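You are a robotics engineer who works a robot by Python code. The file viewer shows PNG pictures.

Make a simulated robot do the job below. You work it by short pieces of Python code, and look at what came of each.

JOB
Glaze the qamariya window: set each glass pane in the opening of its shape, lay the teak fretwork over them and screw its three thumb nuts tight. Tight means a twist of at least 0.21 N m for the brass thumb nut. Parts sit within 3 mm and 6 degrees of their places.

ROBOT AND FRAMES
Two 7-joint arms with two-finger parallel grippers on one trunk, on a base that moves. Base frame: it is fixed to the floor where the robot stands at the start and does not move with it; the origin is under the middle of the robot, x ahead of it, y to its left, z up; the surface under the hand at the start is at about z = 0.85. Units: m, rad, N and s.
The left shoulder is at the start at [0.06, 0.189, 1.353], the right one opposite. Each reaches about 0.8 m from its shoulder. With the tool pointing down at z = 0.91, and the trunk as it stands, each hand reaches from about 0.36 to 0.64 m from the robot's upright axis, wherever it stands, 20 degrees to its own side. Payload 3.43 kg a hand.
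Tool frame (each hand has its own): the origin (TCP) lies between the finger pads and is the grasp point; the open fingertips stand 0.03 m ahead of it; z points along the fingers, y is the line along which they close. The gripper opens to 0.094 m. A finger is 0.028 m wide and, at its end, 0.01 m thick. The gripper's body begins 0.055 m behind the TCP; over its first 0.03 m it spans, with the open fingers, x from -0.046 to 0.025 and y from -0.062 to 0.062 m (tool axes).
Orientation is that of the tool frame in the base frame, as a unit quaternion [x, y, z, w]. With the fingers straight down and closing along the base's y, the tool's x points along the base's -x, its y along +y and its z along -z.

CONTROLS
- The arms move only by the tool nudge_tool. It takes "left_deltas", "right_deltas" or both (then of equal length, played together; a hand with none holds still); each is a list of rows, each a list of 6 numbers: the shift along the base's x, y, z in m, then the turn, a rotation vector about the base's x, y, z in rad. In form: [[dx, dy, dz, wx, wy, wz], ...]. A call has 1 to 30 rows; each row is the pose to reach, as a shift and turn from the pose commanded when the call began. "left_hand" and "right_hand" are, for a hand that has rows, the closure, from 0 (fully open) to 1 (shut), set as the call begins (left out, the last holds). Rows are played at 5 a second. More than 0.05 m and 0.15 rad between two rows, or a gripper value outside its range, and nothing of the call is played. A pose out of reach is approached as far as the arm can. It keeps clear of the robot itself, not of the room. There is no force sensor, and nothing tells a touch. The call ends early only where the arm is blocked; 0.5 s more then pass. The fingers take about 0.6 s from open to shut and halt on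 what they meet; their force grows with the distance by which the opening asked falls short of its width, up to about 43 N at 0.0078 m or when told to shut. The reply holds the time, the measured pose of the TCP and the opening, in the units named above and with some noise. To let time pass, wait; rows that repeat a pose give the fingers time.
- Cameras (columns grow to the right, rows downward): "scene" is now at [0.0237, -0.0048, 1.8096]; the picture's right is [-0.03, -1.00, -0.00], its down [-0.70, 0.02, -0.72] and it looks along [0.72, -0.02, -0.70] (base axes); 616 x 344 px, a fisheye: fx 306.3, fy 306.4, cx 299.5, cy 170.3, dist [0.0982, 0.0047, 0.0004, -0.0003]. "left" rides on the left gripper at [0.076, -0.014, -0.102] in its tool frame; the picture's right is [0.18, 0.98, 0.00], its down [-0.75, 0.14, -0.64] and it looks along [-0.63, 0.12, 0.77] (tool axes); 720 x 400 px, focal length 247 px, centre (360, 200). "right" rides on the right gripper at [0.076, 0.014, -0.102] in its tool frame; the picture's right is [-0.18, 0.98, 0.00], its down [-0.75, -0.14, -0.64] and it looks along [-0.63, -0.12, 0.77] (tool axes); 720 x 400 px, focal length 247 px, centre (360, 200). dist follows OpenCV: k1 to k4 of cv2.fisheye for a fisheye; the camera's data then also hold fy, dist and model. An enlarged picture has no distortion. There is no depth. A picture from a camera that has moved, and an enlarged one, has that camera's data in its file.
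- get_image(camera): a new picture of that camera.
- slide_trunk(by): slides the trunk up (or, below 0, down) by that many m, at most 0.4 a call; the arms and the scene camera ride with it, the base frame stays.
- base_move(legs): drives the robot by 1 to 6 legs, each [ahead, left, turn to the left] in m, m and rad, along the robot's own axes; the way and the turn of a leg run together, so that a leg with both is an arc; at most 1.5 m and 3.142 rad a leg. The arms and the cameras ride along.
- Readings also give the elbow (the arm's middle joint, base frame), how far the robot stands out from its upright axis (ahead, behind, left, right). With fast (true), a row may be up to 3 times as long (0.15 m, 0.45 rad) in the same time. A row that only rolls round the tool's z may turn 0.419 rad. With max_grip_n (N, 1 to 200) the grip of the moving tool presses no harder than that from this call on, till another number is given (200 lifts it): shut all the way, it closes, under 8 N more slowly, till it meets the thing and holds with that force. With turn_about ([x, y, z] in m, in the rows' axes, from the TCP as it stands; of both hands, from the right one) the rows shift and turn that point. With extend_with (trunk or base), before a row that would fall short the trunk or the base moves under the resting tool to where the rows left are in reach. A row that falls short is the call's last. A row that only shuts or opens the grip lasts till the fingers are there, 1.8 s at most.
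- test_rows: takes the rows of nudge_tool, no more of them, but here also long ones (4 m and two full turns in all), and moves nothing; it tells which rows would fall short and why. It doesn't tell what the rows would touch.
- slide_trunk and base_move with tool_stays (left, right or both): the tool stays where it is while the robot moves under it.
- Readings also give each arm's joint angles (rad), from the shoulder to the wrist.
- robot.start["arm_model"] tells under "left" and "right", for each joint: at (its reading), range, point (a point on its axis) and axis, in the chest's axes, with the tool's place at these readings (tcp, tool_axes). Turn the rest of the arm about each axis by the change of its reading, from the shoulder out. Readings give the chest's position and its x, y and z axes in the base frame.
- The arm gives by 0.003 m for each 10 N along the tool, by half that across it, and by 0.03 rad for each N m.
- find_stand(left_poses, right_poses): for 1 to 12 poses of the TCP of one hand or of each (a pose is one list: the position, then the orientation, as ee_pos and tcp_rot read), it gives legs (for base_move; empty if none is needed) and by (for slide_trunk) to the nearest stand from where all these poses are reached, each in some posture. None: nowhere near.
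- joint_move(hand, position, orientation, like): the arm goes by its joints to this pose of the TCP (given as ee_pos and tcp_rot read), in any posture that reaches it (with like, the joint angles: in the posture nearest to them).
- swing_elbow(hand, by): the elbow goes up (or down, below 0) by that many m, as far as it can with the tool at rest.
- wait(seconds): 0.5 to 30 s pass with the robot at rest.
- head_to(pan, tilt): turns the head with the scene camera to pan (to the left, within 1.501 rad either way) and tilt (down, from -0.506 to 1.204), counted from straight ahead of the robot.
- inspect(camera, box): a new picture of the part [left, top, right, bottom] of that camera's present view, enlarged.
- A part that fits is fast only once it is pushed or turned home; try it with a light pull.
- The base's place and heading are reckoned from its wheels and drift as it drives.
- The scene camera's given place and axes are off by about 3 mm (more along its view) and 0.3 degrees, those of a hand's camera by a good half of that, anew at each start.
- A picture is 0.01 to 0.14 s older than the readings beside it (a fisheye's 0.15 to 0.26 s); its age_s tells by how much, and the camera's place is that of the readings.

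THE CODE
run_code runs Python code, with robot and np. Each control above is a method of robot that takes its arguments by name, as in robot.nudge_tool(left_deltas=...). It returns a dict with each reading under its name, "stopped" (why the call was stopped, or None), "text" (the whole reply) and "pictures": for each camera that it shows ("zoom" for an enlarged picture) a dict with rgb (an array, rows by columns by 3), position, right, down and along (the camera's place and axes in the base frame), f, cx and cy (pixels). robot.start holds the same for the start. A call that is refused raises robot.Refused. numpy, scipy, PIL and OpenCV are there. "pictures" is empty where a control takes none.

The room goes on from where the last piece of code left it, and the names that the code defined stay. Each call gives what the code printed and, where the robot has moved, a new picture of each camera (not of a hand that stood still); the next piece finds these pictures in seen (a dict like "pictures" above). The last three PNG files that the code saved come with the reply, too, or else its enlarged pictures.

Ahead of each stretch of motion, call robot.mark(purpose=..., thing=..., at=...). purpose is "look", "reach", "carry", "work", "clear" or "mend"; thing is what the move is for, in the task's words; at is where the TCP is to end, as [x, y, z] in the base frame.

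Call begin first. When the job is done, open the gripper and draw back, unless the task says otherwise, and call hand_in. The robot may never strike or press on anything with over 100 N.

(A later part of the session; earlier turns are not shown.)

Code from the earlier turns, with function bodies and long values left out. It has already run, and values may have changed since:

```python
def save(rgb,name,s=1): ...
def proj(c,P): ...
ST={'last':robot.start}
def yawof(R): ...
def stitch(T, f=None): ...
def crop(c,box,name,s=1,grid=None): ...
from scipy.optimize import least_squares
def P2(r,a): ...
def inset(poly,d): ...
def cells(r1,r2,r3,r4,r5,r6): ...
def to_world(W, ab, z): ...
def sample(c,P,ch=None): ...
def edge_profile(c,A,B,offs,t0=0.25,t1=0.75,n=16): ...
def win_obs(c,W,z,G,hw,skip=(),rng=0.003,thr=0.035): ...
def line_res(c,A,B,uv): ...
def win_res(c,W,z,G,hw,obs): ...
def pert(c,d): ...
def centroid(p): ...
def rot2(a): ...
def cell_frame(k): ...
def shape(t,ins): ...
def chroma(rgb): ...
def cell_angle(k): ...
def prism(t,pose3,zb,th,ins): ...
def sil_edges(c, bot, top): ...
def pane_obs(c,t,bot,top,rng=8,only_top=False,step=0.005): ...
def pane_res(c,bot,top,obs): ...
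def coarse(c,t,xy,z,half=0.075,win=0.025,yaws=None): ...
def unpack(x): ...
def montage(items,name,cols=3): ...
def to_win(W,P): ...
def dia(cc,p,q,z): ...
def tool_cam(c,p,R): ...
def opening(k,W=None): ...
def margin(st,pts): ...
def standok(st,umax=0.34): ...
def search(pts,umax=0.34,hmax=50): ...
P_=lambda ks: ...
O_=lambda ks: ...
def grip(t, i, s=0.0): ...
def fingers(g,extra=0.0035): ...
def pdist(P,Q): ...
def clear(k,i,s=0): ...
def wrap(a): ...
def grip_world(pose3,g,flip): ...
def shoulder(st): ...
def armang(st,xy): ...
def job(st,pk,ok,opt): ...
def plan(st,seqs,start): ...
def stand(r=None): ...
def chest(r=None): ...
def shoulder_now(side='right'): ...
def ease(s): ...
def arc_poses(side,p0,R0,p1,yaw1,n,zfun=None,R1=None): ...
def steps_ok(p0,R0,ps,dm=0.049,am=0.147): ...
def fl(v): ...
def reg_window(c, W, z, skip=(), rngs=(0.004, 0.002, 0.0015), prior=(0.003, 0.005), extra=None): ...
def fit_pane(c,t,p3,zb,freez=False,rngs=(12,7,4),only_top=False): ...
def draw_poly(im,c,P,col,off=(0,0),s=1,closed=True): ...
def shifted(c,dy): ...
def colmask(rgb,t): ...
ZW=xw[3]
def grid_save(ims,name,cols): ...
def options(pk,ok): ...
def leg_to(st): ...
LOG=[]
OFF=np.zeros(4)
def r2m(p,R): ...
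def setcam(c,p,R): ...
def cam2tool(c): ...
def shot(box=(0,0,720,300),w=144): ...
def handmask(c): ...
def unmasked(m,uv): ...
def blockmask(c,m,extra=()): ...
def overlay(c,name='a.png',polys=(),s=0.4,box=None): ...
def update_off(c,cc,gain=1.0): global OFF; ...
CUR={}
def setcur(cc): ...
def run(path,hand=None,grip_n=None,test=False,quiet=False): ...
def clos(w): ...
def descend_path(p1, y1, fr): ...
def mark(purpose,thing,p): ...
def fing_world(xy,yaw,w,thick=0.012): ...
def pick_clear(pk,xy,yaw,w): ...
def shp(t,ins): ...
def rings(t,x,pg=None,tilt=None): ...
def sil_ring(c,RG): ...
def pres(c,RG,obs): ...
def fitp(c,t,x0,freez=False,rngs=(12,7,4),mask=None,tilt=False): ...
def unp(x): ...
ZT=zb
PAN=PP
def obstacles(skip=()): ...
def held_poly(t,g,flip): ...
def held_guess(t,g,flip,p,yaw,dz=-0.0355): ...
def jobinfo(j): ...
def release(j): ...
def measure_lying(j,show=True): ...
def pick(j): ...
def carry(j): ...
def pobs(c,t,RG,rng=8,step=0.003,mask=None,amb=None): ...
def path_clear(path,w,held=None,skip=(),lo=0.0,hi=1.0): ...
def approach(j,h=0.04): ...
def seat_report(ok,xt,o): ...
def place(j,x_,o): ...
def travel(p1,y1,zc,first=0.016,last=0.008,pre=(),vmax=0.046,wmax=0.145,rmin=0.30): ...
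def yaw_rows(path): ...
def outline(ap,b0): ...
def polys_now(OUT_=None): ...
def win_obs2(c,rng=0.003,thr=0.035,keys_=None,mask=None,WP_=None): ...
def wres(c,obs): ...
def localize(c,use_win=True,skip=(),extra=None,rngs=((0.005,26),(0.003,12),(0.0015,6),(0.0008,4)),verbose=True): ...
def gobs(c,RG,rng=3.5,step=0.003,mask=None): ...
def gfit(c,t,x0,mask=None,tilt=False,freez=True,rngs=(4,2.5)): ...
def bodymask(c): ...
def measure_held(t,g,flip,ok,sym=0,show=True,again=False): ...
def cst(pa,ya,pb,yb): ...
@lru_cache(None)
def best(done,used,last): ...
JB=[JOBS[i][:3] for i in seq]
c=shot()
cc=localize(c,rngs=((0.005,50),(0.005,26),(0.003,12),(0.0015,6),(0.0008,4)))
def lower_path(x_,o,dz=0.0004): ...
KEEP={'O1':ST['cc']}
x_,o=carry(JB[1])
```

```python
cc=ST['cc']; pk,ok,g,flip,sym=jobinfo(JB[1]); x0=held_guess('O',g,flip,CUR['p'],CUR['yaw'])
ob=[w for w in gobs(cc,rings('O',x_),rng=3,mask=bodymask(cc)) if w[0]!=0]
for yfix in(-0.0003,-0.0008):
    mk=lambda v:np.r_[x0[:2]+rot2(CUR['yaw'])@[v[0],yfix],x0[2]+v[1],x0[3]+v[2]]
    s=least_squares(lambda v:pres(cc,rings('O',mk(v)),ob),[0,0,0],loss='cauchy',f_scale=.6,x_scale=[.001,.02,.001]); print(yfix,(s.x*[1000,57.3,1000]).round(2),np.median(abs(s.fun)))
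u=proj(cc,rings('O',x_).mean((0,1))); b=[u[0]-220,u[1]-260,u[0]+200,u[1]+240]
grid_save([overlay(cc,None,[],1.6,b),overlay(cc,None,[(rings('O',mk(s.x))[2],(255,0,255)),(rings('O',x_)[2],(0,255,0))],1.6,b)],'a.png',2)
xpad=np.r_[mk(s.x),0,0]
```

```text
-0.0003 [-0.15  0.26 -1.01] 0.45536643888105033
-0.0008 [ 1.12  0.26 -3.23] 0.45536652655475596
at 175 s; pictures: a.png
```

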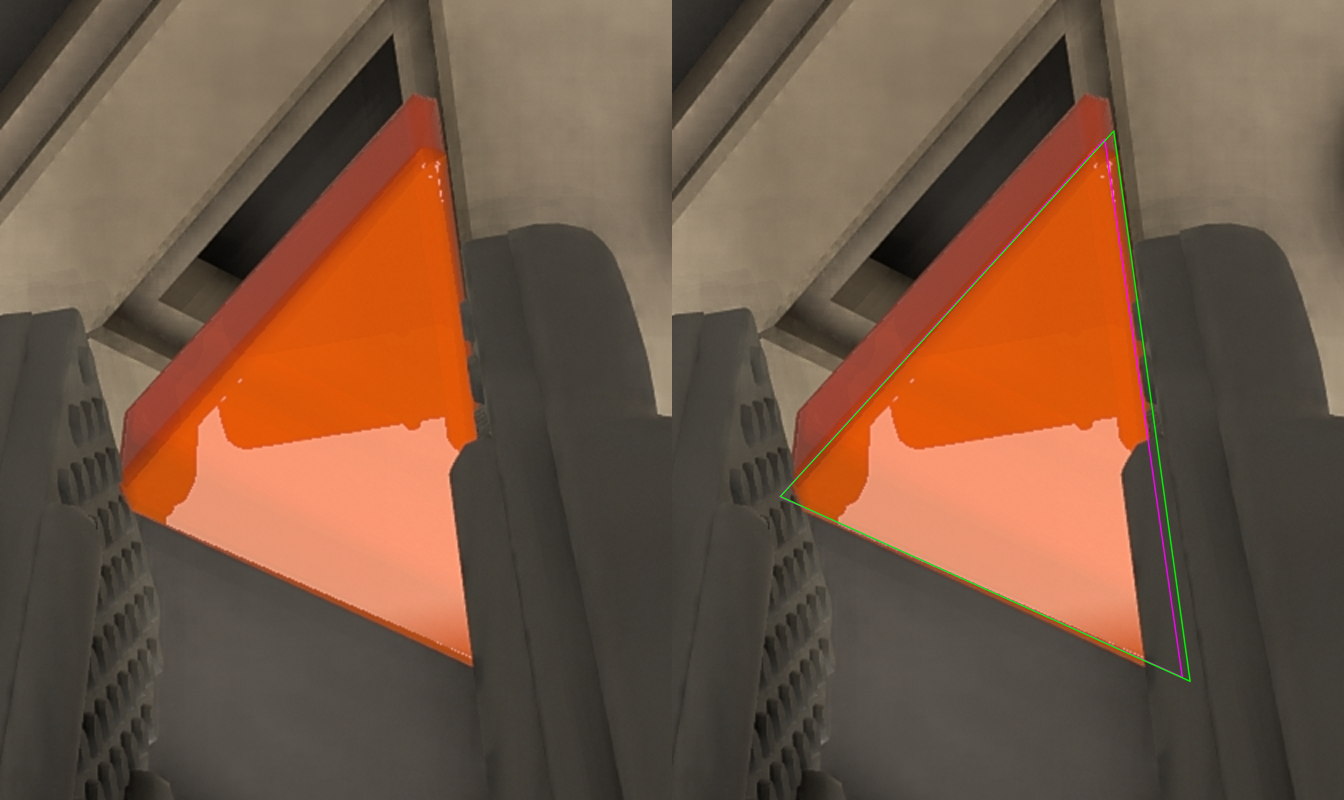

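```python
KEEP['O0']=ST['cc']; place(JB[1],x_,o); approach(JB[2]); measure_lying(JB[2])
```

```text
t 176.0 err mm [ 0.   0.4 -1.1] yaw err -0.25 tilt [-0.39  0.12] w 0.0263 j7 0.134 stopped None
loc d [-0.1 -0.   1.1 -5.9 -2.   1.8] win 42 [0.15 0.53] {}
colour in hand [-0.78 -0.55] z 0.0 yaw -1.05 tilt [-0. -0.] [ 8  0 11] e 0.63
gradient in hand [-0.39 -0.2 ] z -0.52 yaw 0.21 tilt [-0. -0.] [ 4 12  8] e 0.25
tilted in hand [-0.33 -0.29] z -0.8 yaw 0.24 tilt [-1.27 -0.25] [ 4 12 11] e 0.23
to opening mm [-0.    0.09] yaw 0.09 height over top -4.0 tool tilt [-0.28 -0.22]
tracking error [ 0.02 -0.19 -0.45] -0.15
seat: by tool -4.05 by pane -4.02
corner heights [-4.9 -3.9 -4.1] gaps to wall [1.11, 0.93, 0.96] tip 2.0
t 176.5 err mm [ 0.1  0.4 -0. ] yaw err -0.08 tilt [-0.32  0.03] w 0.0314 j7 0.138 stopped None
R2 20 rows; clearance {}
t 181.0 err mm [-0.7 -0.3  0.3] yaw err 0.11 tilt [-0.02  0.11] w 0.0314 j7 -1.136 stopped None
loc d [ -5.7  -2.7   0.4   0.6 -16.7  -8.9] win 0 None {'B4': (11, 0.2), 'R2': (19, 0.51)}
pane vs map mm [-0.05 -0.03] yaw 0.12 [ 0 15  9  8] e 0.44 | free z 2.02 0.1
at 181 s; pictures: scene, right, seat.png, a.png
```

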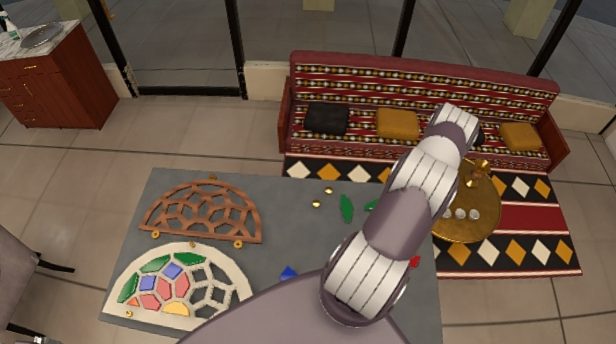

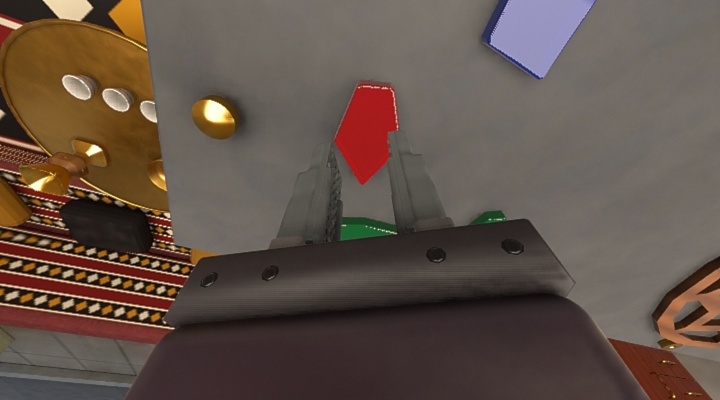

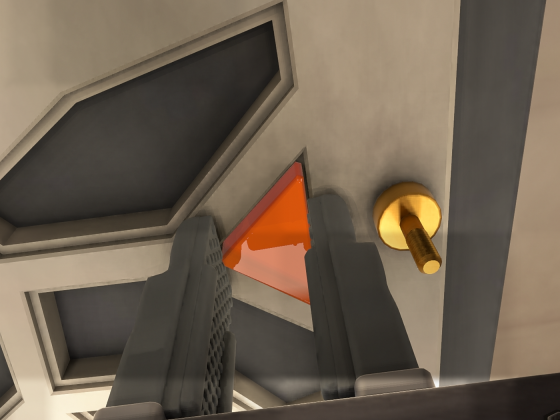

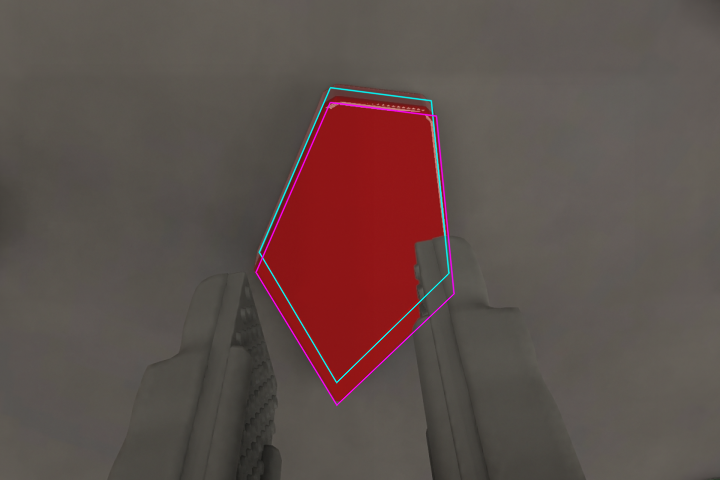

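```python
def measure_lying(j,show=True):
    pk,ok,g,flip,sym=jobinfo(j); c=shot(); hm=handmask(c); t=pk[0]
    p0=coarse(c,t,PAN[pk][:2],ZT+.0105,yaws=PAN[pk][2]+np.radians(np.arange(-3,4,1)))
    if np.linalg.norm(p0[:2]-PAN[pk][:2])>0.008: print('coarse off',p0-PAN[pk]); p0=PAN[pk]
    xc,ob,e=fitp(c,t,np.r_[p0,ZT],freez=True,rngs=(26,14,7,4),mask=hm); xg,obg,eg=gfit(c,t,xc,mask=hm)
    for nm,q,b,e_ in(('colour',xc,ob,e),('gradient',xg,obg,eg)): print(nm,((q[[0,1,3]]-np.r_[PAN[pk][:2],ZT])*1000).round(2),'yaw',round(np.degrees(wrap(q[2]-PAN[pk][2])),2),np.bincount([w[0] for w in b]),'e',round(e_,2))
    x_=(xc+xg)/2; d=np.r_[PAN[pk][:2],ZT]-x_[[0,1,3]]; PAN[pk]=np.r_[PAN[pk][:2],x_[2]]
    cc=pert(c,np.r_[d,0,0,0]); cc['hm']=hm; setcur(cc); ST['cc']=cc
    if show:
        RG=rings(t,np.r_[PAN[pk],ZT]); u=proj(cc,RG.mean((0,1)))
        overlay(cc,'a.png',[(RG[1],(0,255,255)),(RG[2],(255,0,255))],0.6,[u[0]-500,u[1]-420,u[0]+500,u[1]+360])
print(OFF); LOG.pop()
ps=np.array([l[0]-l[2] for l in LOG[-6:]]); print((ps*1000).round(1),[round(np.degrees(wrap(yawof(l[1])-yawof(l[3]))),2) for l in LOG[-6:]])
OFF=np.r_[0.0005,0.0017,-0.0026,0.0066]
measure_lying(JB[2])
```

```text
[ 0.00025074  0.0005521  -0.00182405  0.00592653]
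[[ 5.   2.3 -3.2]
 [ 1.3  2.7 -3.7]
 [ 1.4  1.8 -2.2]
 [ 3.   3.3 -2.3]
 [ 2.7  2.4 -2.7]
 [ 2.1  1.1 -2. ]] [np.float64(0.34), np.float64(0.47), np.float64(0.48), np.float64(0.25), np.float64(0.37), np.float64(0.49)]
colour [ 0.06  2.89 -0.49] yaw 0.93 [14 15  9  9  7] e 0.19
gradient [ 0.17  2.91 -0.83] yaw 1.01 [14 15  9  3  7] e 0.15
at 181 s; pictures: a.png
```

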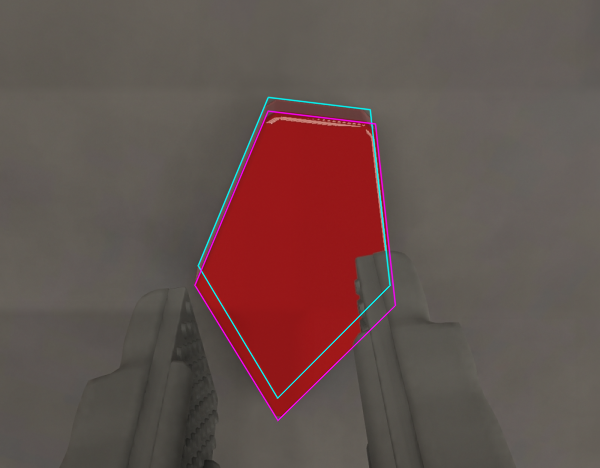

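```python
def measure_lying(j,show=True):
    pk,ok,g,flip,sym=jobinfo(j); c=shot(); hm=handmask(c); t=pk[0]
    p0=coarse(c,t,PAN[pk][:2],ZT+.0105,yaws=PAN[pk][2]+np.radians(np.arange(-3,4,1)))
    if np.linalg.norm(p0[:2]-PAN[pk][:2])>0.008: print('coarse off',p0-PAN[pk]); p0=PAN[pk]
    xc,ob,e=fitp(c,t,np.r_[p0,ZT],freez=True,rngs=(26,14,7,4),mask=hm); xg,obg,eg=gfit(c,t,xc,mask=hm)
    for nm,q,b,e_ in(('colour',xc,ob,e),('gradient',xg,obg,eg)): print(nm,((q[[0,1,3]]-np.r_[PAN[pk][:2],ZT])*1000).round(2),'yaw',round(np.degrees(wrap(q[2]-PAN[pk][2])),2),np.bincount([w[0] for w in b]),'e',round(e_,2))
    x_=(xc+xg)/2; PAN[pk]=x_[:3]
    cc=pert(c,np.r_[0,0,ZT-x_[3],0,0,0]); cc['hm']=hm; setcur(cc); ST['cc']=cc; KEEP[pk]=cc
    if show:
        RG=rings(t,np.r_[PAN[pk],ZT]); u=proj(cc,RG.mean((0,1)))
        overlay(cc,'a.png',[(RG[1],(0,255,255)),(RG[2],(255,0,255))],0.5,[u[0]-500,u[1]-480,u[0]+500,u[1]+360])
KEEP['R2']=ST['cc']; CUR['p'][1]+=0.0029; PAN['R2'][1]+=0.0029
pick(JB[2]); KEEP['R2g']=shot(); x_,o=carry(JB[2])
```

```text
finger gaps {'R2': 7.5}
t 182.6 err mm [ 0.1  0.1 -0.6] yaw err -0.10 tilt [-0.13  0.09] w 0.0634 j7 -1.124 stopped None
t 184.8 err mm [-0.1  0.5 -1. ] yaw err -0.11 tilt [-0.27  0.18] w 0.0474 j7 -1.11 stopped None
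width 0.0474 expected 0.048
R54 20 rows; clearance {}
t 189.8 err mm [ 0.1  0.9 -1. ] yaw err 0.23 tilt [0.28 0.16] w 0.0474 j7 1.806 stopped None
loc d [ 1.5  0.3  0.4 -0.   2.4 -1.7] win 60 [0.1  0.26] {}
colour in hand [1.15 0.11] z 0.92 yaw 0.24 tilt [0. 0.] [14 15 15 14  7] e 0.26
gradient in hand [1.18 0.07] z 0.89 yaw 0.26 tilt [-0. -0.] [14 15 15 13  7] e 0.17
tilted in hand [1.22 0.07] z 0.82 yaw 0.29 tilt [ 0.02 -0.16] [14 15 15  7  7] e 0.14
to opening mm [-2.35 -0.59] yaw -0.4 height over top 14.1 tool tilt [0.14 0.16]
at 190 s; pictures: scene, right, a.png
```

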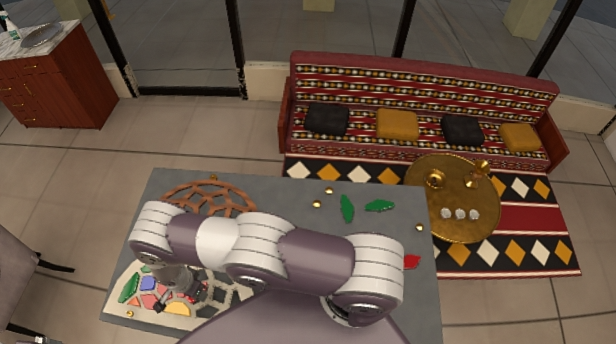

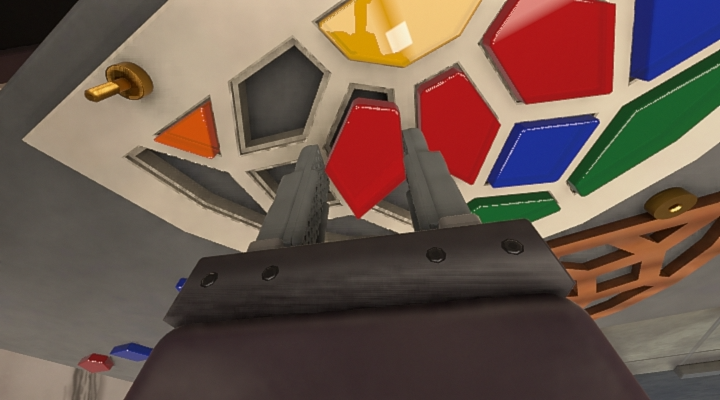

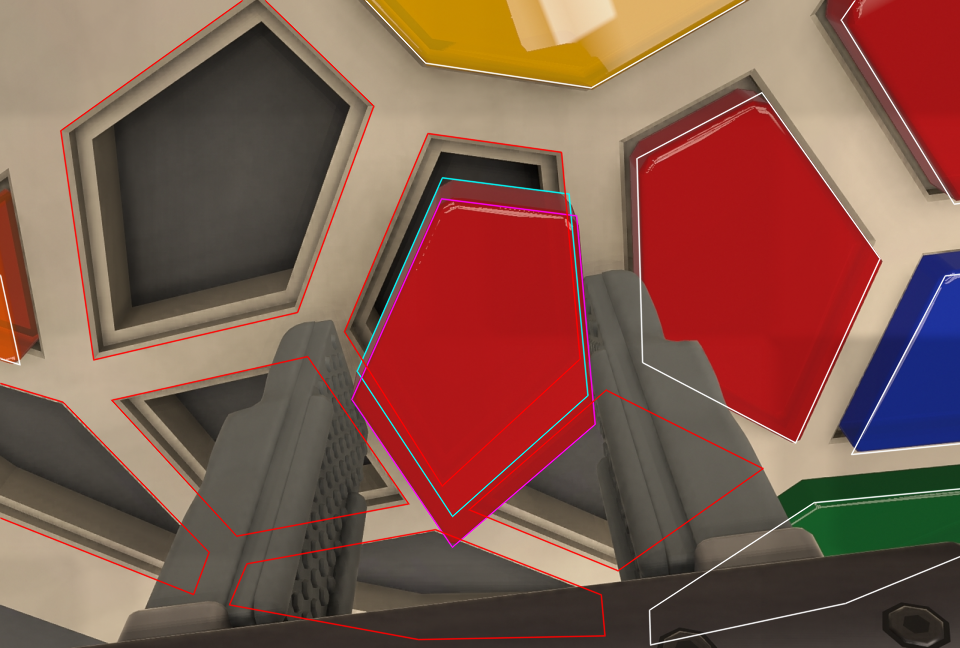

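```python
place(JB[2],x_,o); approach(JB[3]); measure_lying(JB[3])
```

```text
t 191.3 err mm [ 1.1 -2.1 -0.5] yaw err 0.01 tilt [0.31 0.27] w 0.0474 j7 1.813 stopped None
loc d [-0.1  1.3  0.8 -3.1  2.8  0.4] win 53 [0.14 0.33] {}
colour in hand [1.15 0.08] z 0.93 yaw 0.23 tilt [-0.  0.] [14 15 15 14  7] e 0.17
gradient in hand [1.14 0.07] z 0.98 yaw 0.2 tilt [-0. -0.] [14 15 15 12  7] e 0.13
tilted in hand [1.26 0.06] z 0.78 yaw 0.25 tilt [ 0.07 -0.51] [14 15 15  9  7] e 0.05
to opening mm [-0.83  1.05] yaw 0.04 height over top -3.3 tool tilt [0.15 0.1 ]
tracking error [ 0.73 -1.11  0.21] 0.04
seat: by tool -3.39 by pane -3.27
corner heights [-3.7 -3.6 -3.2 -3.3 -3.6] gaps to wall [1.41, 0.2, 0.29, 1.53, 2.47] tip 1.25
t 191.8 err mm [ 0.7 -0.4 -0.3] yaw err -0.02 tilt [0.17 0.19] w 0.0524 j7 1.808 stopped None
R3 22 rows; clearance {}
t 196.9 err mm [-0.2 -0.6  1.2] yaw err -0.08 tilt [0.31 0.08] w 0.0524 j7 -0.005 stopped None
colour [1.99 2.7  0.7 ] yaw -0.13 [14 15 15 14] e 0.11
gradient [ 2.1   2.32 -0.  ] yaw 0.03 [14 15 15 14  7] e 0.28
at 197 s; pictures: scene, right, seat.png, a.png
```

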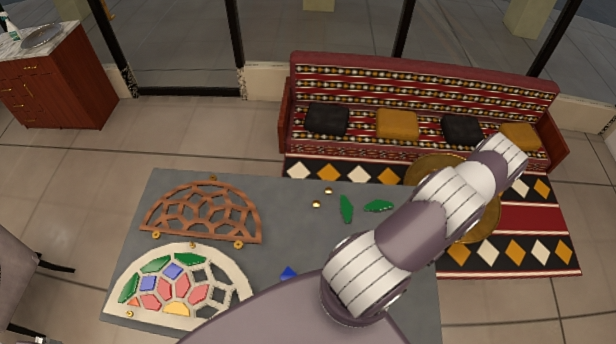

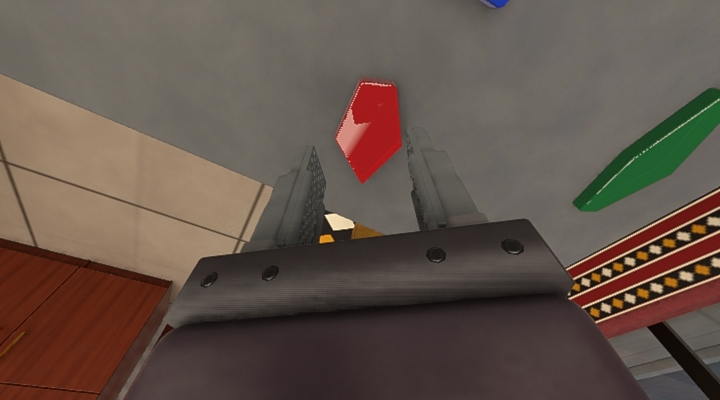

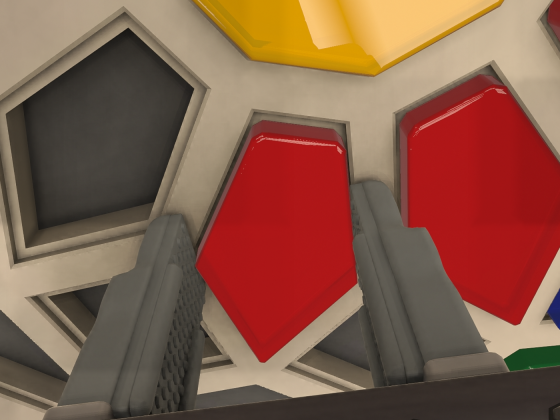

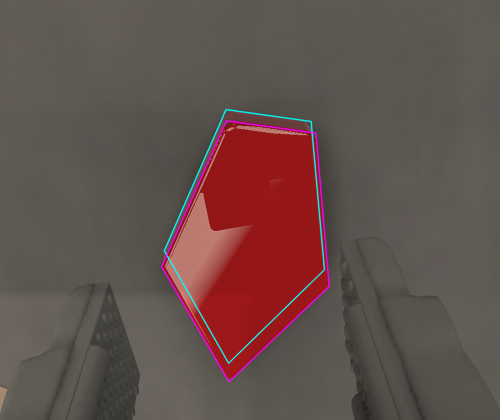

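```python
pick(JB[3]); x_,o=carry(JB[3])
```

```text
finger gaps {'R3': 7.5}
t 199.0 err mm [-0.2  1.1 -1.4] yaw err -0.03 tilt [0.31 0.08] w 0.0633 j7 0.002 stopped None
t 200.4 err mm [-0.5  2.2  0.2] yaw err -0.03 tilt [0.16 0.04] w 0.0472 j7 -0.002 stopped None
width 0.0472 expected 0.048
R18 22 rows; clearance {}
t 205.8 err mm [ 0.   0.4 -0.7] yaw err -0.10 tilt [0.22 0.13] w 0.0472 j7 2.585 stopped None
loc d [ 0.7 -0.3 -0.1  0.3  1.2  0.7] win 38 [0.09 0.29] {}
colour in hand [1.01 0.08] z 0.28 yaw -0.01 tilt [0. 0.] [14 15 15 14  7] e 0.39
gradient in hand [1.05 0.04] z 0.25 yaw -0.01 tilt [ 0. -0.] [14 15 15 10  7] e 0.23
tilted in hand [1.05 0.07] z 0.24 yaw 0.03 tilt [ 0.08 -0.56] [14 15 15 10  7] e 0.14
to opening mm [-1.15  0.75] yaw 0.07 height over top 13.4 tool tilt [0.15 0.15]
at 206 s; pictures: scene, right, a.png
```

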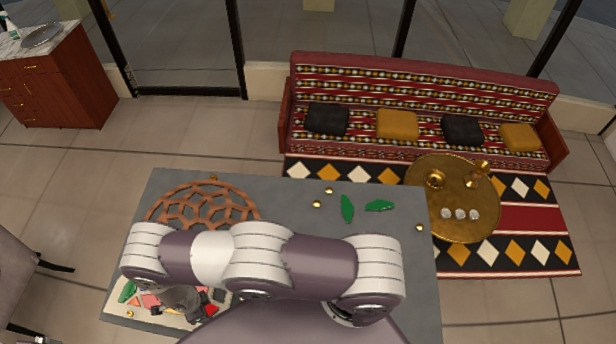

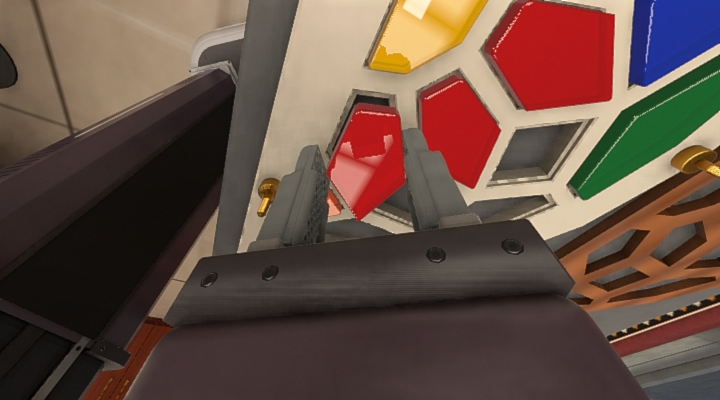

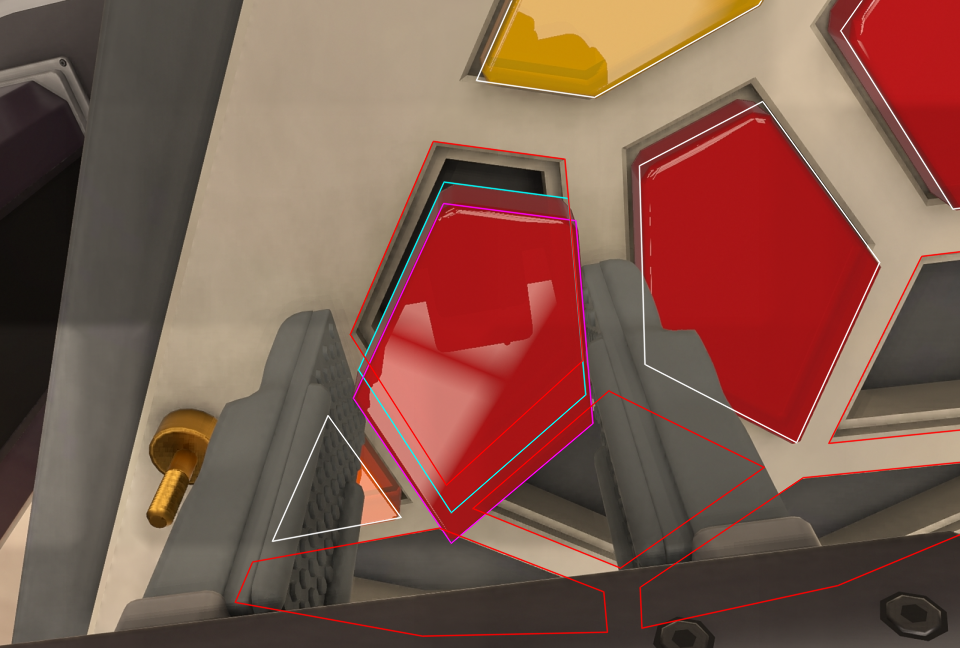

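```python
KEEP['R18']=ST['cc']; place(JB[3],x_,o); approach(JB[4]); measure_lying(JB[4])
```

```text
t 207.1 err mm [-1.2  0.4 -0. ] yaw err -0.08 tilt [0.22 0.13] w 0.0472 j7 2.59 stopped None
loc d [ 1.1  0.2  0.5 -0.3  1.5  0.4] win 31 [0.09 0.18] {}
colour in hand [0.94 0.12] z 0.32 yaw -0.12 tilt [0. 0.] [14 15 15 14] e 0.11
gradient in hand [0.86 0.1 ] z 0.46 yaw -0.14 tilt [-0.  0.] [14 15 15 12  2] e 0.07
tilted in hand [ 1.16 -0.01] z 0.16 yaw 0.02 tilt [ 0.11 -0.26] [14 15 15 10  7] e 0.16
to opening mm [ 0.24 -0.71] yaw 0.21 height over top -3.0 tool tilt [0.13 0.11]
tracking error [-0.28  0.57  0.41] -0.06
seat: by tool -3.19 by pane -2.97
corner heights [-3.3 -3.4 -3.3 -3.2 -3.2] gaps to wall [0.72, 1.07, 1.4, 1.05, 0.61] tip 2.07
t 208.2 err mm [-0.7 -0.2 -0.5] yaw err -0.02 tilt [ 0.13 -0.22] w 0.0527 j7 2.581 stopped None
G3 20 rows; clearance {}
t 213.6 err mm [ 1.3  0.6 -0.7] yaw err 0.01 tilt [ 0.06 -0.25] w 0.0527 j7 1.203 stopped None
colour [ 2.18  1.99 -1.54] yaw 0.18 [ 0  0 19 19  4 18] e 0.16
gradient [ 2.43  3.1  -0.46] yaw -0.01 [18  5 19 18  5 18] e 0.15
at 214 s; pictures: scene, right, seat.png, a.png
```

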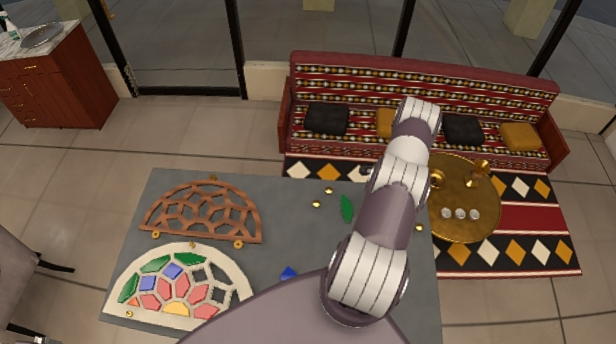

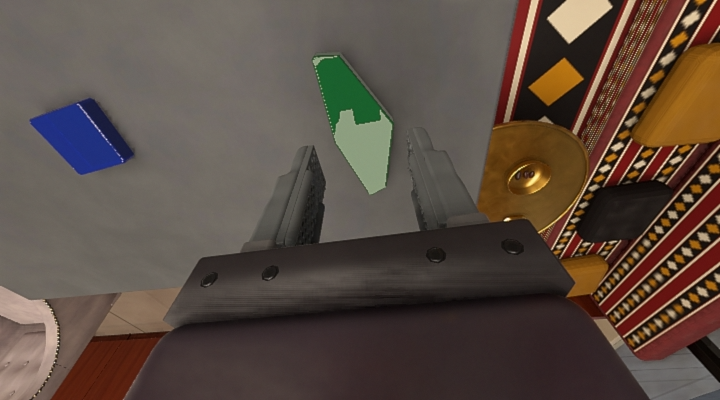

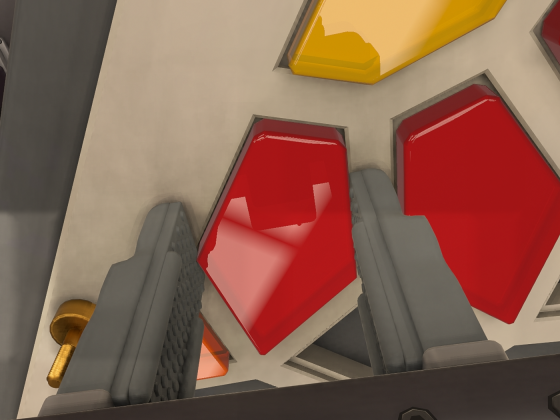

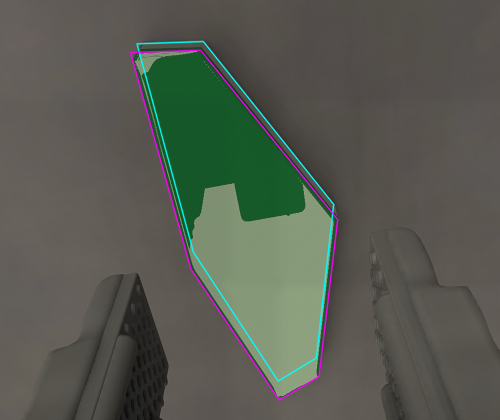

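```python
CUR['p'][2]-=0.00054; PAN['G3'][:2]+=[0.00012,0.00055]
pick(JB[4]); x_,o=carry(JB[4])
```

```text
finger gaps {'G3': 7.5}
t 215.1 err mm [-1.4 -0.3  0.8] yaw err -0.08 tilt [-0.01 -0.16] w 0.0595 j7 1.21 stopped None
t 216.3 err mm [-1.5  0.1  0.9] yaw err -0.08 tilt [ 0.06 -0.25] w 0.0442 j7 1.208 stopped None
width 0.0442 expected 0.0444
G54 21 rows; clearance {}
t 221.6 err mm [ 0.1 -2.9  0.2] yaw err -0.09 tilt [-0.32  0.26] w 0.0442 j7 0.386 stopped None
loc d [-1.9  0.3 -0.3 -2.8 -1.5 -0.3] win 39 [0.14 0.31] {}
colour in hand [0.43 0.24] z -0.79 yaw 0.22 tilt [-0.  0.] [ 0  0 19 16  0 16] e 0.31
gradient in hand [-0.39  0.33] z -0.06 yaw 0.12 tilt [-0.  0.] [18  5 16 16  0 18] e 0.27
tilted in hand [-0.4   0.45] z 0.09 yaw 0.03 tilt [0.4  0.79] [18  5 12 16  0 18] e 0.06
to opening mm [2.06 2.8 ] yaw -0.0 height over top 13.9 tool tilt [-0.23  0.1 ]
at 222 s; pictures: scene, right, a.png
```

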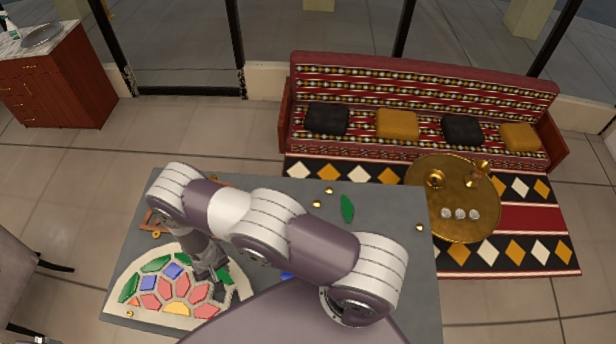

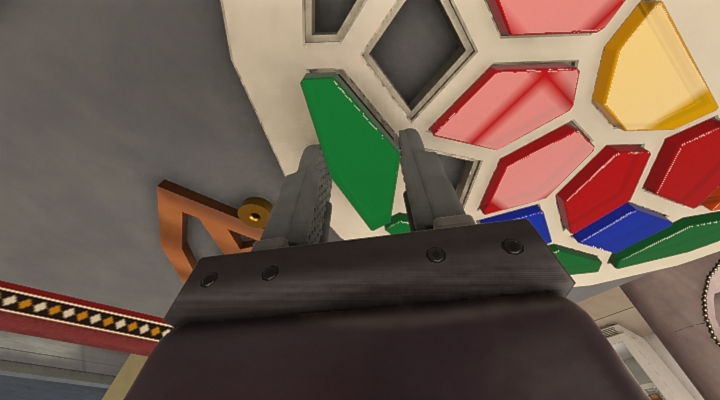

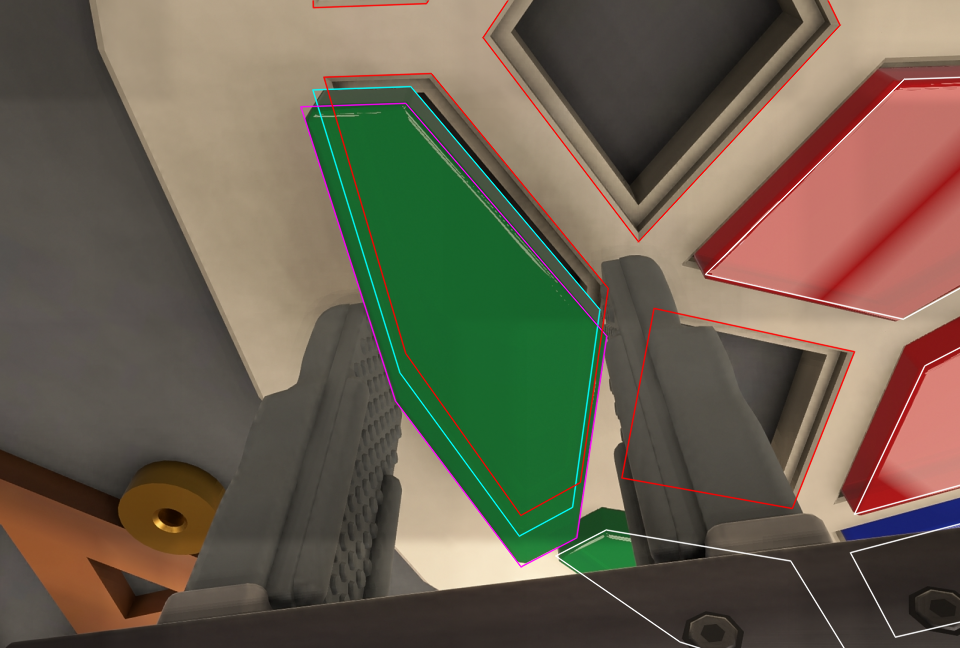

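```python
def measure_lying(j,show=True):
    pk,ok,g,flip,sym=jobinfo(j); c=shot(); hm=handmask(c); t=pk[0]
    p0=coarse(c,t,PAN[pk][:2],ZT+.0105,yaws=PAN[pk][2]+np.radians(np.arange(-3,4,1)))
    if np.linalg.norm(p0[:2]-PAN[pk][:2])>0.008: print('coarse off',p0-PAN[pk]); p0=PAN[pk]
    xc,ob,e=fitp(c,t,np.r_[p0,ZT],freez=True,rngs=(26,14,7,4),mask=hm); xg,obg,eg=gfit(c,t,xc,mask=hm)
    for nm,q,b,e_ in(('colour',xc,ob,e),('gradient',xg,obg,eg)): print(nm,((q[[0,1,3]]-np.r_[PAN[pk][:2],ZT])*1000).round(2),'yaw',round(np.degrees(wrap(q[2]-PAN[pk][2])),2),np.bincount([w[0] for w in b]),'e',round(e_,2))
    x_=xg; PAN[pk]=x_[:3]
    cc=pert(c,np.r_[0,0,ZT-x_[3],0,0,0]); cc['hm']=hm; setcur(cc); ST['cc']=cc; KEEP[pk]=cc
    if show:
        RG=rings(t,np.r_[PAN[pk],ZT]); u=proj(cc,RG.mean((0,1)))
        overlay(cc,'a.png',[(RG[1],(0,255,255)),(RG[2],(255,0,255))],0.5,[u[0]-500,u[1]-480,u[0]+500,u[1]+360])
KEEP['G54']=ST['cc']; place(JB[4],x_,o); approach(JB[5]); measure_lying(JB[5])
```

```text
t 223.0 err mm [-0.5  1.3  0.5] yaw err -0.03 tilt [-0.32  0.26] w 0.0442 j7 0.398 stopped None
loc d [ 0.5 -0.9 -0.4 -2.9 -1.8  0.7] win 30 [0.11 0.35] {}
colour in hand [1.01 0.18] z -1.12 yaw 0.19 tilt [0. 0.] [ 0  0 19 16  0 18] e 0.28
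gradient in hand [-1.61  0.73] z 1.69 yaw -0.01 tilt [ 0. -0.] [18  5 16 16  0 15] e 0.12
tilted in hand [-1.63  0.72] z 1.66 yaw 0.03 tilt [ 0.1  -0.15] [18  0 12 16  0 15] e 0.06
to opening mm [1.16 0.43] yaw 0.07 height over top -1.8 tool tilt [-0.22  0.1 ]
tracking error [0.14 0.06 0.16] 0.01
seat: by tool -3.44 by pane -1.77
corner heights [-1.8 -2.  -2.  -1.8 -1.6 -1.6] gaps to wall [0.16, -0.24, 1.28, 1.63, 2.02, 1.04] tip 2.05
Traceback (most recent call last):
  File "code78", line 13, in <module>
    KEEP['G54']=ST['cc']; place(JB[4],x_,o); approach(JB[5]); measure_lying(JB[5])
                          ~~~~~^^^^^^^^^^^^
  File "code50", line 10, in place
    if hz>-0.0022 or x2[3]-ZW>-0.0018 or np.linalg.norm(x2[:2]-o[:2])>0.0016: raise RuntimeError('not seated')
                                                                              ^^^^^^^^^^^^^^^^^^^^^^^^^^^^^^^^
RuntimeError: not seated
at 223 s; pictures: scene, right, seat.png
```

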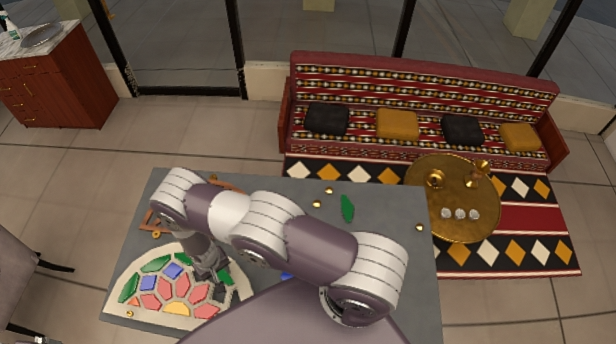

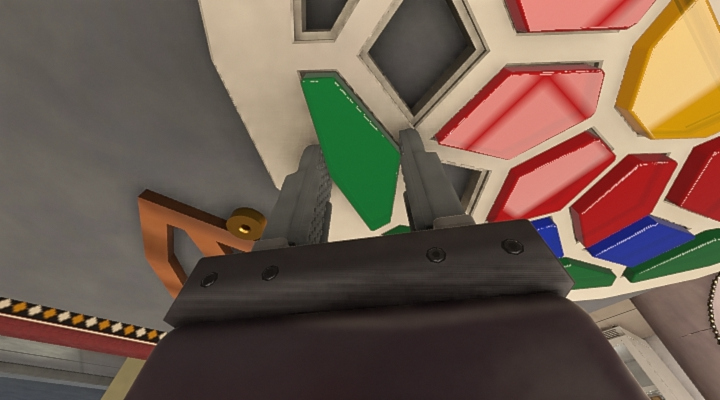

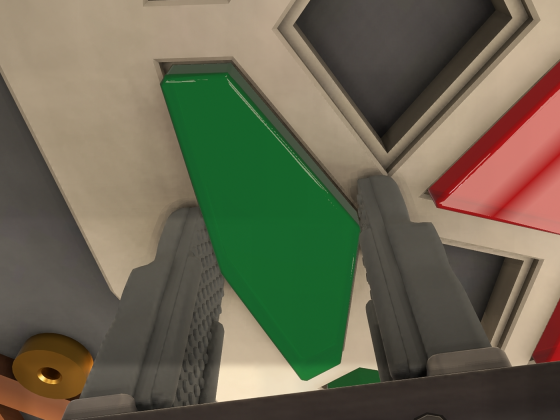

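```python
def slip(c0,c1,t,x0):
    # shift of the pane's coloured outline in the hand camera between two views, per side, in px
    RG=rings(t,x0); out={}
    e=dict(c0); e['rgb']=c1['rgb']; bm=bodymask(c0)
    res_=[]
    for c_ in(c0,e):
        RT=RG.copy(); RT[0]=RG[2]-[0,0,1e-4]; RT[1]=RG[2]-[0,0,5e-5]
        ob=pobs(c_,t,RT,rng=8,mask=bm,amb=True); r_=pres(c_,RT,ob); I=np.array([w[0] for w in ob]); res_.append({i:np.median(r_[I==i]) for i in set(I)})
    return {int(i):round(float(res_[1][i]-res_[0][i]),2) for i in res_[0] if i in res_[1]}
print(slip(KEEP['G54'],ST['cc'],'G',x_))
a=KEEP['G54']['rgb']; b=ST['cc']['rgb']; ma,mb=colmask(a,'G'),colmask(b,'G')
im=np.zeros(a.shape,np.uint8); im[ma]+=np.uint8([255,0,0]); im[mb]+=np.uint8([0,255,255]); save(im[300:1220,1450:2080],'a.png')
```

```text
{2: -0.64, 3: 0.59, 5: -0.06}
at 223 s; pictures: a.png
```

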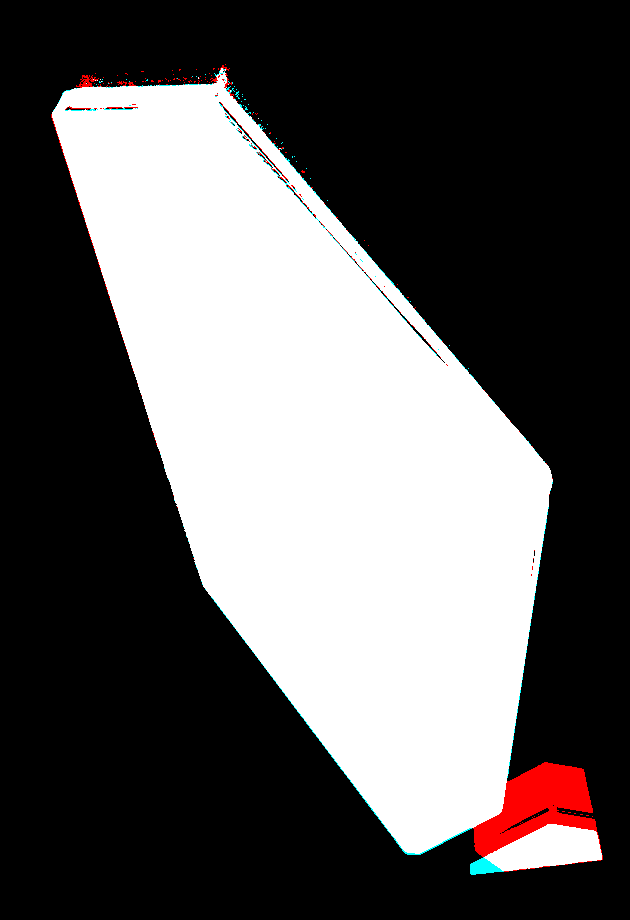

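```python
def place(j,x_,o):
    pk,ok,g,flip,sym=jobinfo(j); xt=ST['heldt']; c0=ST['cc']; x00=x_.copy()
    if np.degrees(np.linalg.norm(xt[4:]))<1.0: x_=np.r_[(x_[:4]+xt[:4])/2,0,0]
    rel=x_[3]-CUR['p'][2]; path=lower_path(x_,o); run(path)
    x2,o=measure_held(pk[0],g,flip,ok,sym,show=False)
    hz=CUR['p'][2]+rel-ZW; te_=CUR['p']-path[-1][0]; sl=slip(c0,ST['cc'],pk[0],x00)
    print('tracking error',(te_*1000).round(2),'seat: by tool',round(hz*1000,2),'slip px',sl)
    u=proj(ST['cc'],np.r_[o[:2],ZW]); overlay(ST['cc'],'seat.png',[],0.4,[u[0]-700,u[1]-600,u[0]+700,u[1]+450])
    if hz>-0.0022 or max(abs(v) for v in sl.values())>3.5 or np.linalg.norm(te_[:2])>0.0016: raise RuntimeError('not seated')
    release(j)
release(JB[4]); approach(JB[5]); measure_lying(JB[5])
```

```text
t 223.8 err mm [0.1 0.9 0.4] yaw err -0.03 tilt [-0.29  0.15] w 0.0492 j7 0.405 stopped None
B4 17 rows; clearance {}
t 228.4 err mm [ 0.9  0.7 -1.1] yaw err 0.48 tilt [-0.22  0.12] w 0.0492 j7 -0.665 stopped None
colour [ 1.82  0.69 -0.33] yaw 0.05 [15 15 15 15] e 0.2
gradient [ 1.96  0.69 -0.59] yaw 0.13 [15 15 15 15] e 0.33
at 228 s; pictures: scene, right, a.png
```

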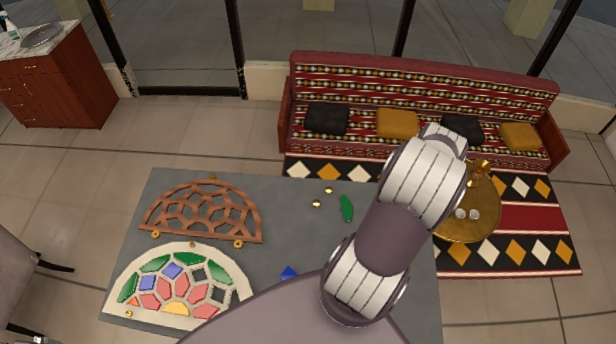

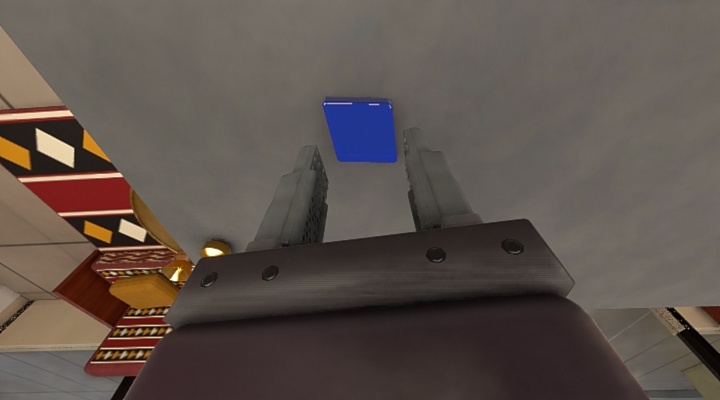

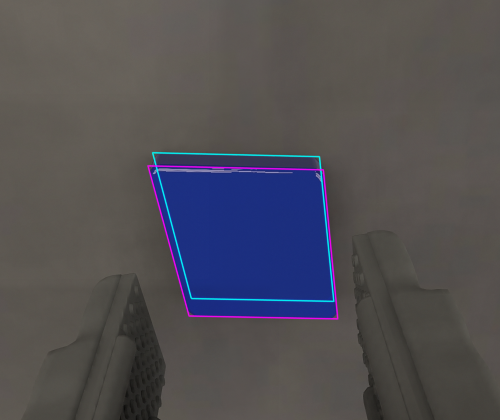

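```python
pick(JB[5]); x_,o=carry(JB[5])
```

```text
finger gaps {'B4': 7.5}
t 229.8 err mm [-1.5  1.   0.4] yaw err -0.22 tilt [-0.22  0.24] w 0.061 j7 -0.654 stopped None
t 231.3 err mm [-1.5  1.1 -0. ] yaw err -0.22 tilt [0.   0.11] w 0.0452 j7 -0.642 stopped None
width 0.0452 expected 0.0455
B72 18 rows; clearance {}
t 236.1 err mm [-1.1  0.2 -0.2] yaw err -0.60 tilt [0.09 0.13] w 0.0452 j7 0.771 stopped None
loc d [ 1.5  0.8  0.7 -3.4  2.1  1.6] win 52 [0.1  0.21] {}
colour in hand [0.3  0.11] z 0.61 yaw -0.0 tilt [ 0. -0.] [15 15 15 15] e 0.27
gradient in hand [0.24 0.17] z 0.75 yaw -0.01 tilt [0. 0.] [15 12 15 14] e 0.29
tilted in hand [0.23 0.2 ] z 0.76 yaw 0.07 tilt [0.21 0.11] [15 12 15 15] e 0.3
to opening mm [-0.32 -1.02] yaw 0.51 height over top 15.0 tool tilt [-0.03 -0.06]
at 236 s; pictures: scene, right, a.png
```

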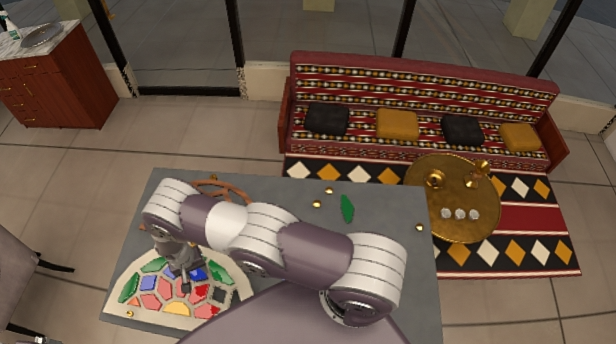

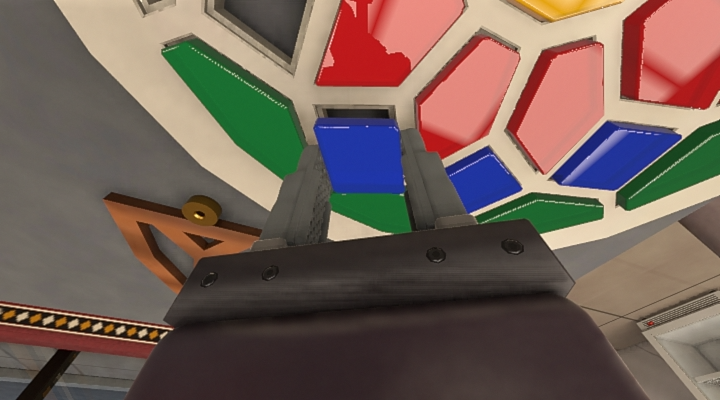

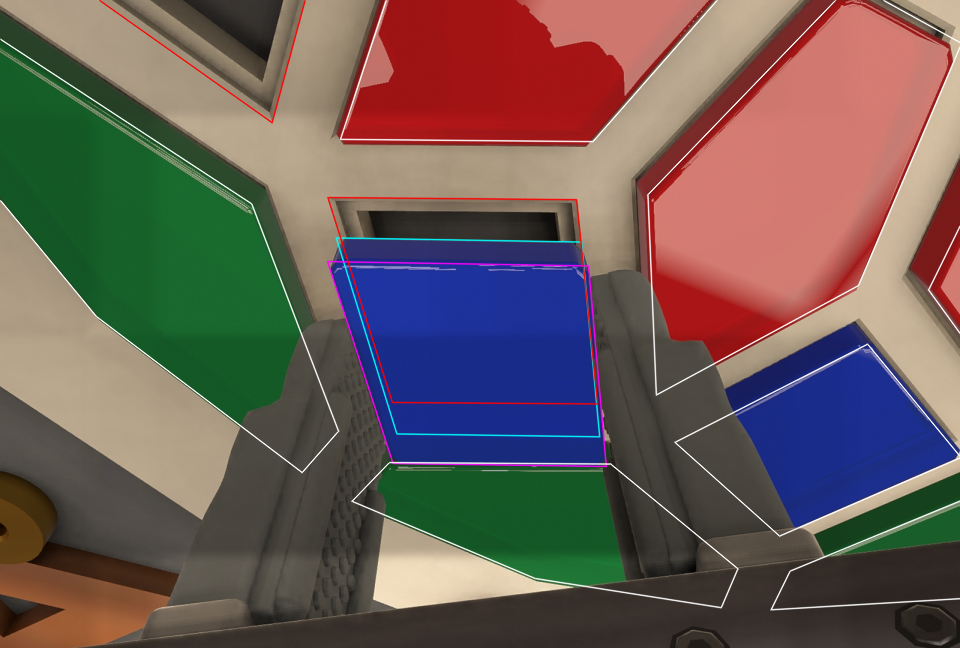

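```python
KEEP['B72']=ST['cc']; place(JB[5],x_,o); approach(JB[6]); measure_lying(JB[6])
```

```text
t 237.4 err mm [1.8 0.7 0.6] yaw err 0.15 tilt [-0.09 -0.13] w 0.0452 j7 0.764 stopped None
loc d [-2.6 -0.8 -0.6 -0.4 -0.8 -2.5] win 49 [0.1  0.34] {}
colour in hand [0.26 0.07] z 0.57 yaw 0.06 tilt [ 0. -0.] [15 15  0 15] e 0.22
gradient in hand [0.13 0.12] z 0.76 yaw 0.04 tilt [ 0. -0.] [15 12 15 13] e 0.17
tilted in hand [0.21 0.12] z 0.62 yaw 0.15 tilt [ 0.25 -0.16] [15 10 15 15] e 0.16
to opening mm [0.73 0.28] yaw -0.02 height over top -3.6 tool tilt [-0.05 -0.16]
tracking error [-0.67 -0.26  0.05] seat: by tool -3.55 slip px {0: -0.31, 1: 0.52, 3: -0.12}
t 238.2 err mm [1.2 0.4 0.6] yaw err -0.00 tilt [-0.06  0.34] w 0.053 j7 0.754 stopped None
G2 17 rows; clearance {}
t 242.7 err mm [-0.5  0.2 -0.3] yaw err 0.37 tilt [0. 0.] w 0.0504 j7 -0.126 stopped None
colour [ 1.53  1.98 -0.08] yaw 0.36 [18  5 19  0  2 18] e 0.25
gradient [ 2.37  1.68 -1.25] yaw 0.65 [18  5 19  8  5 18] e 0.5
at 243 s; pictures: scene, right, seat.png, a.png
```

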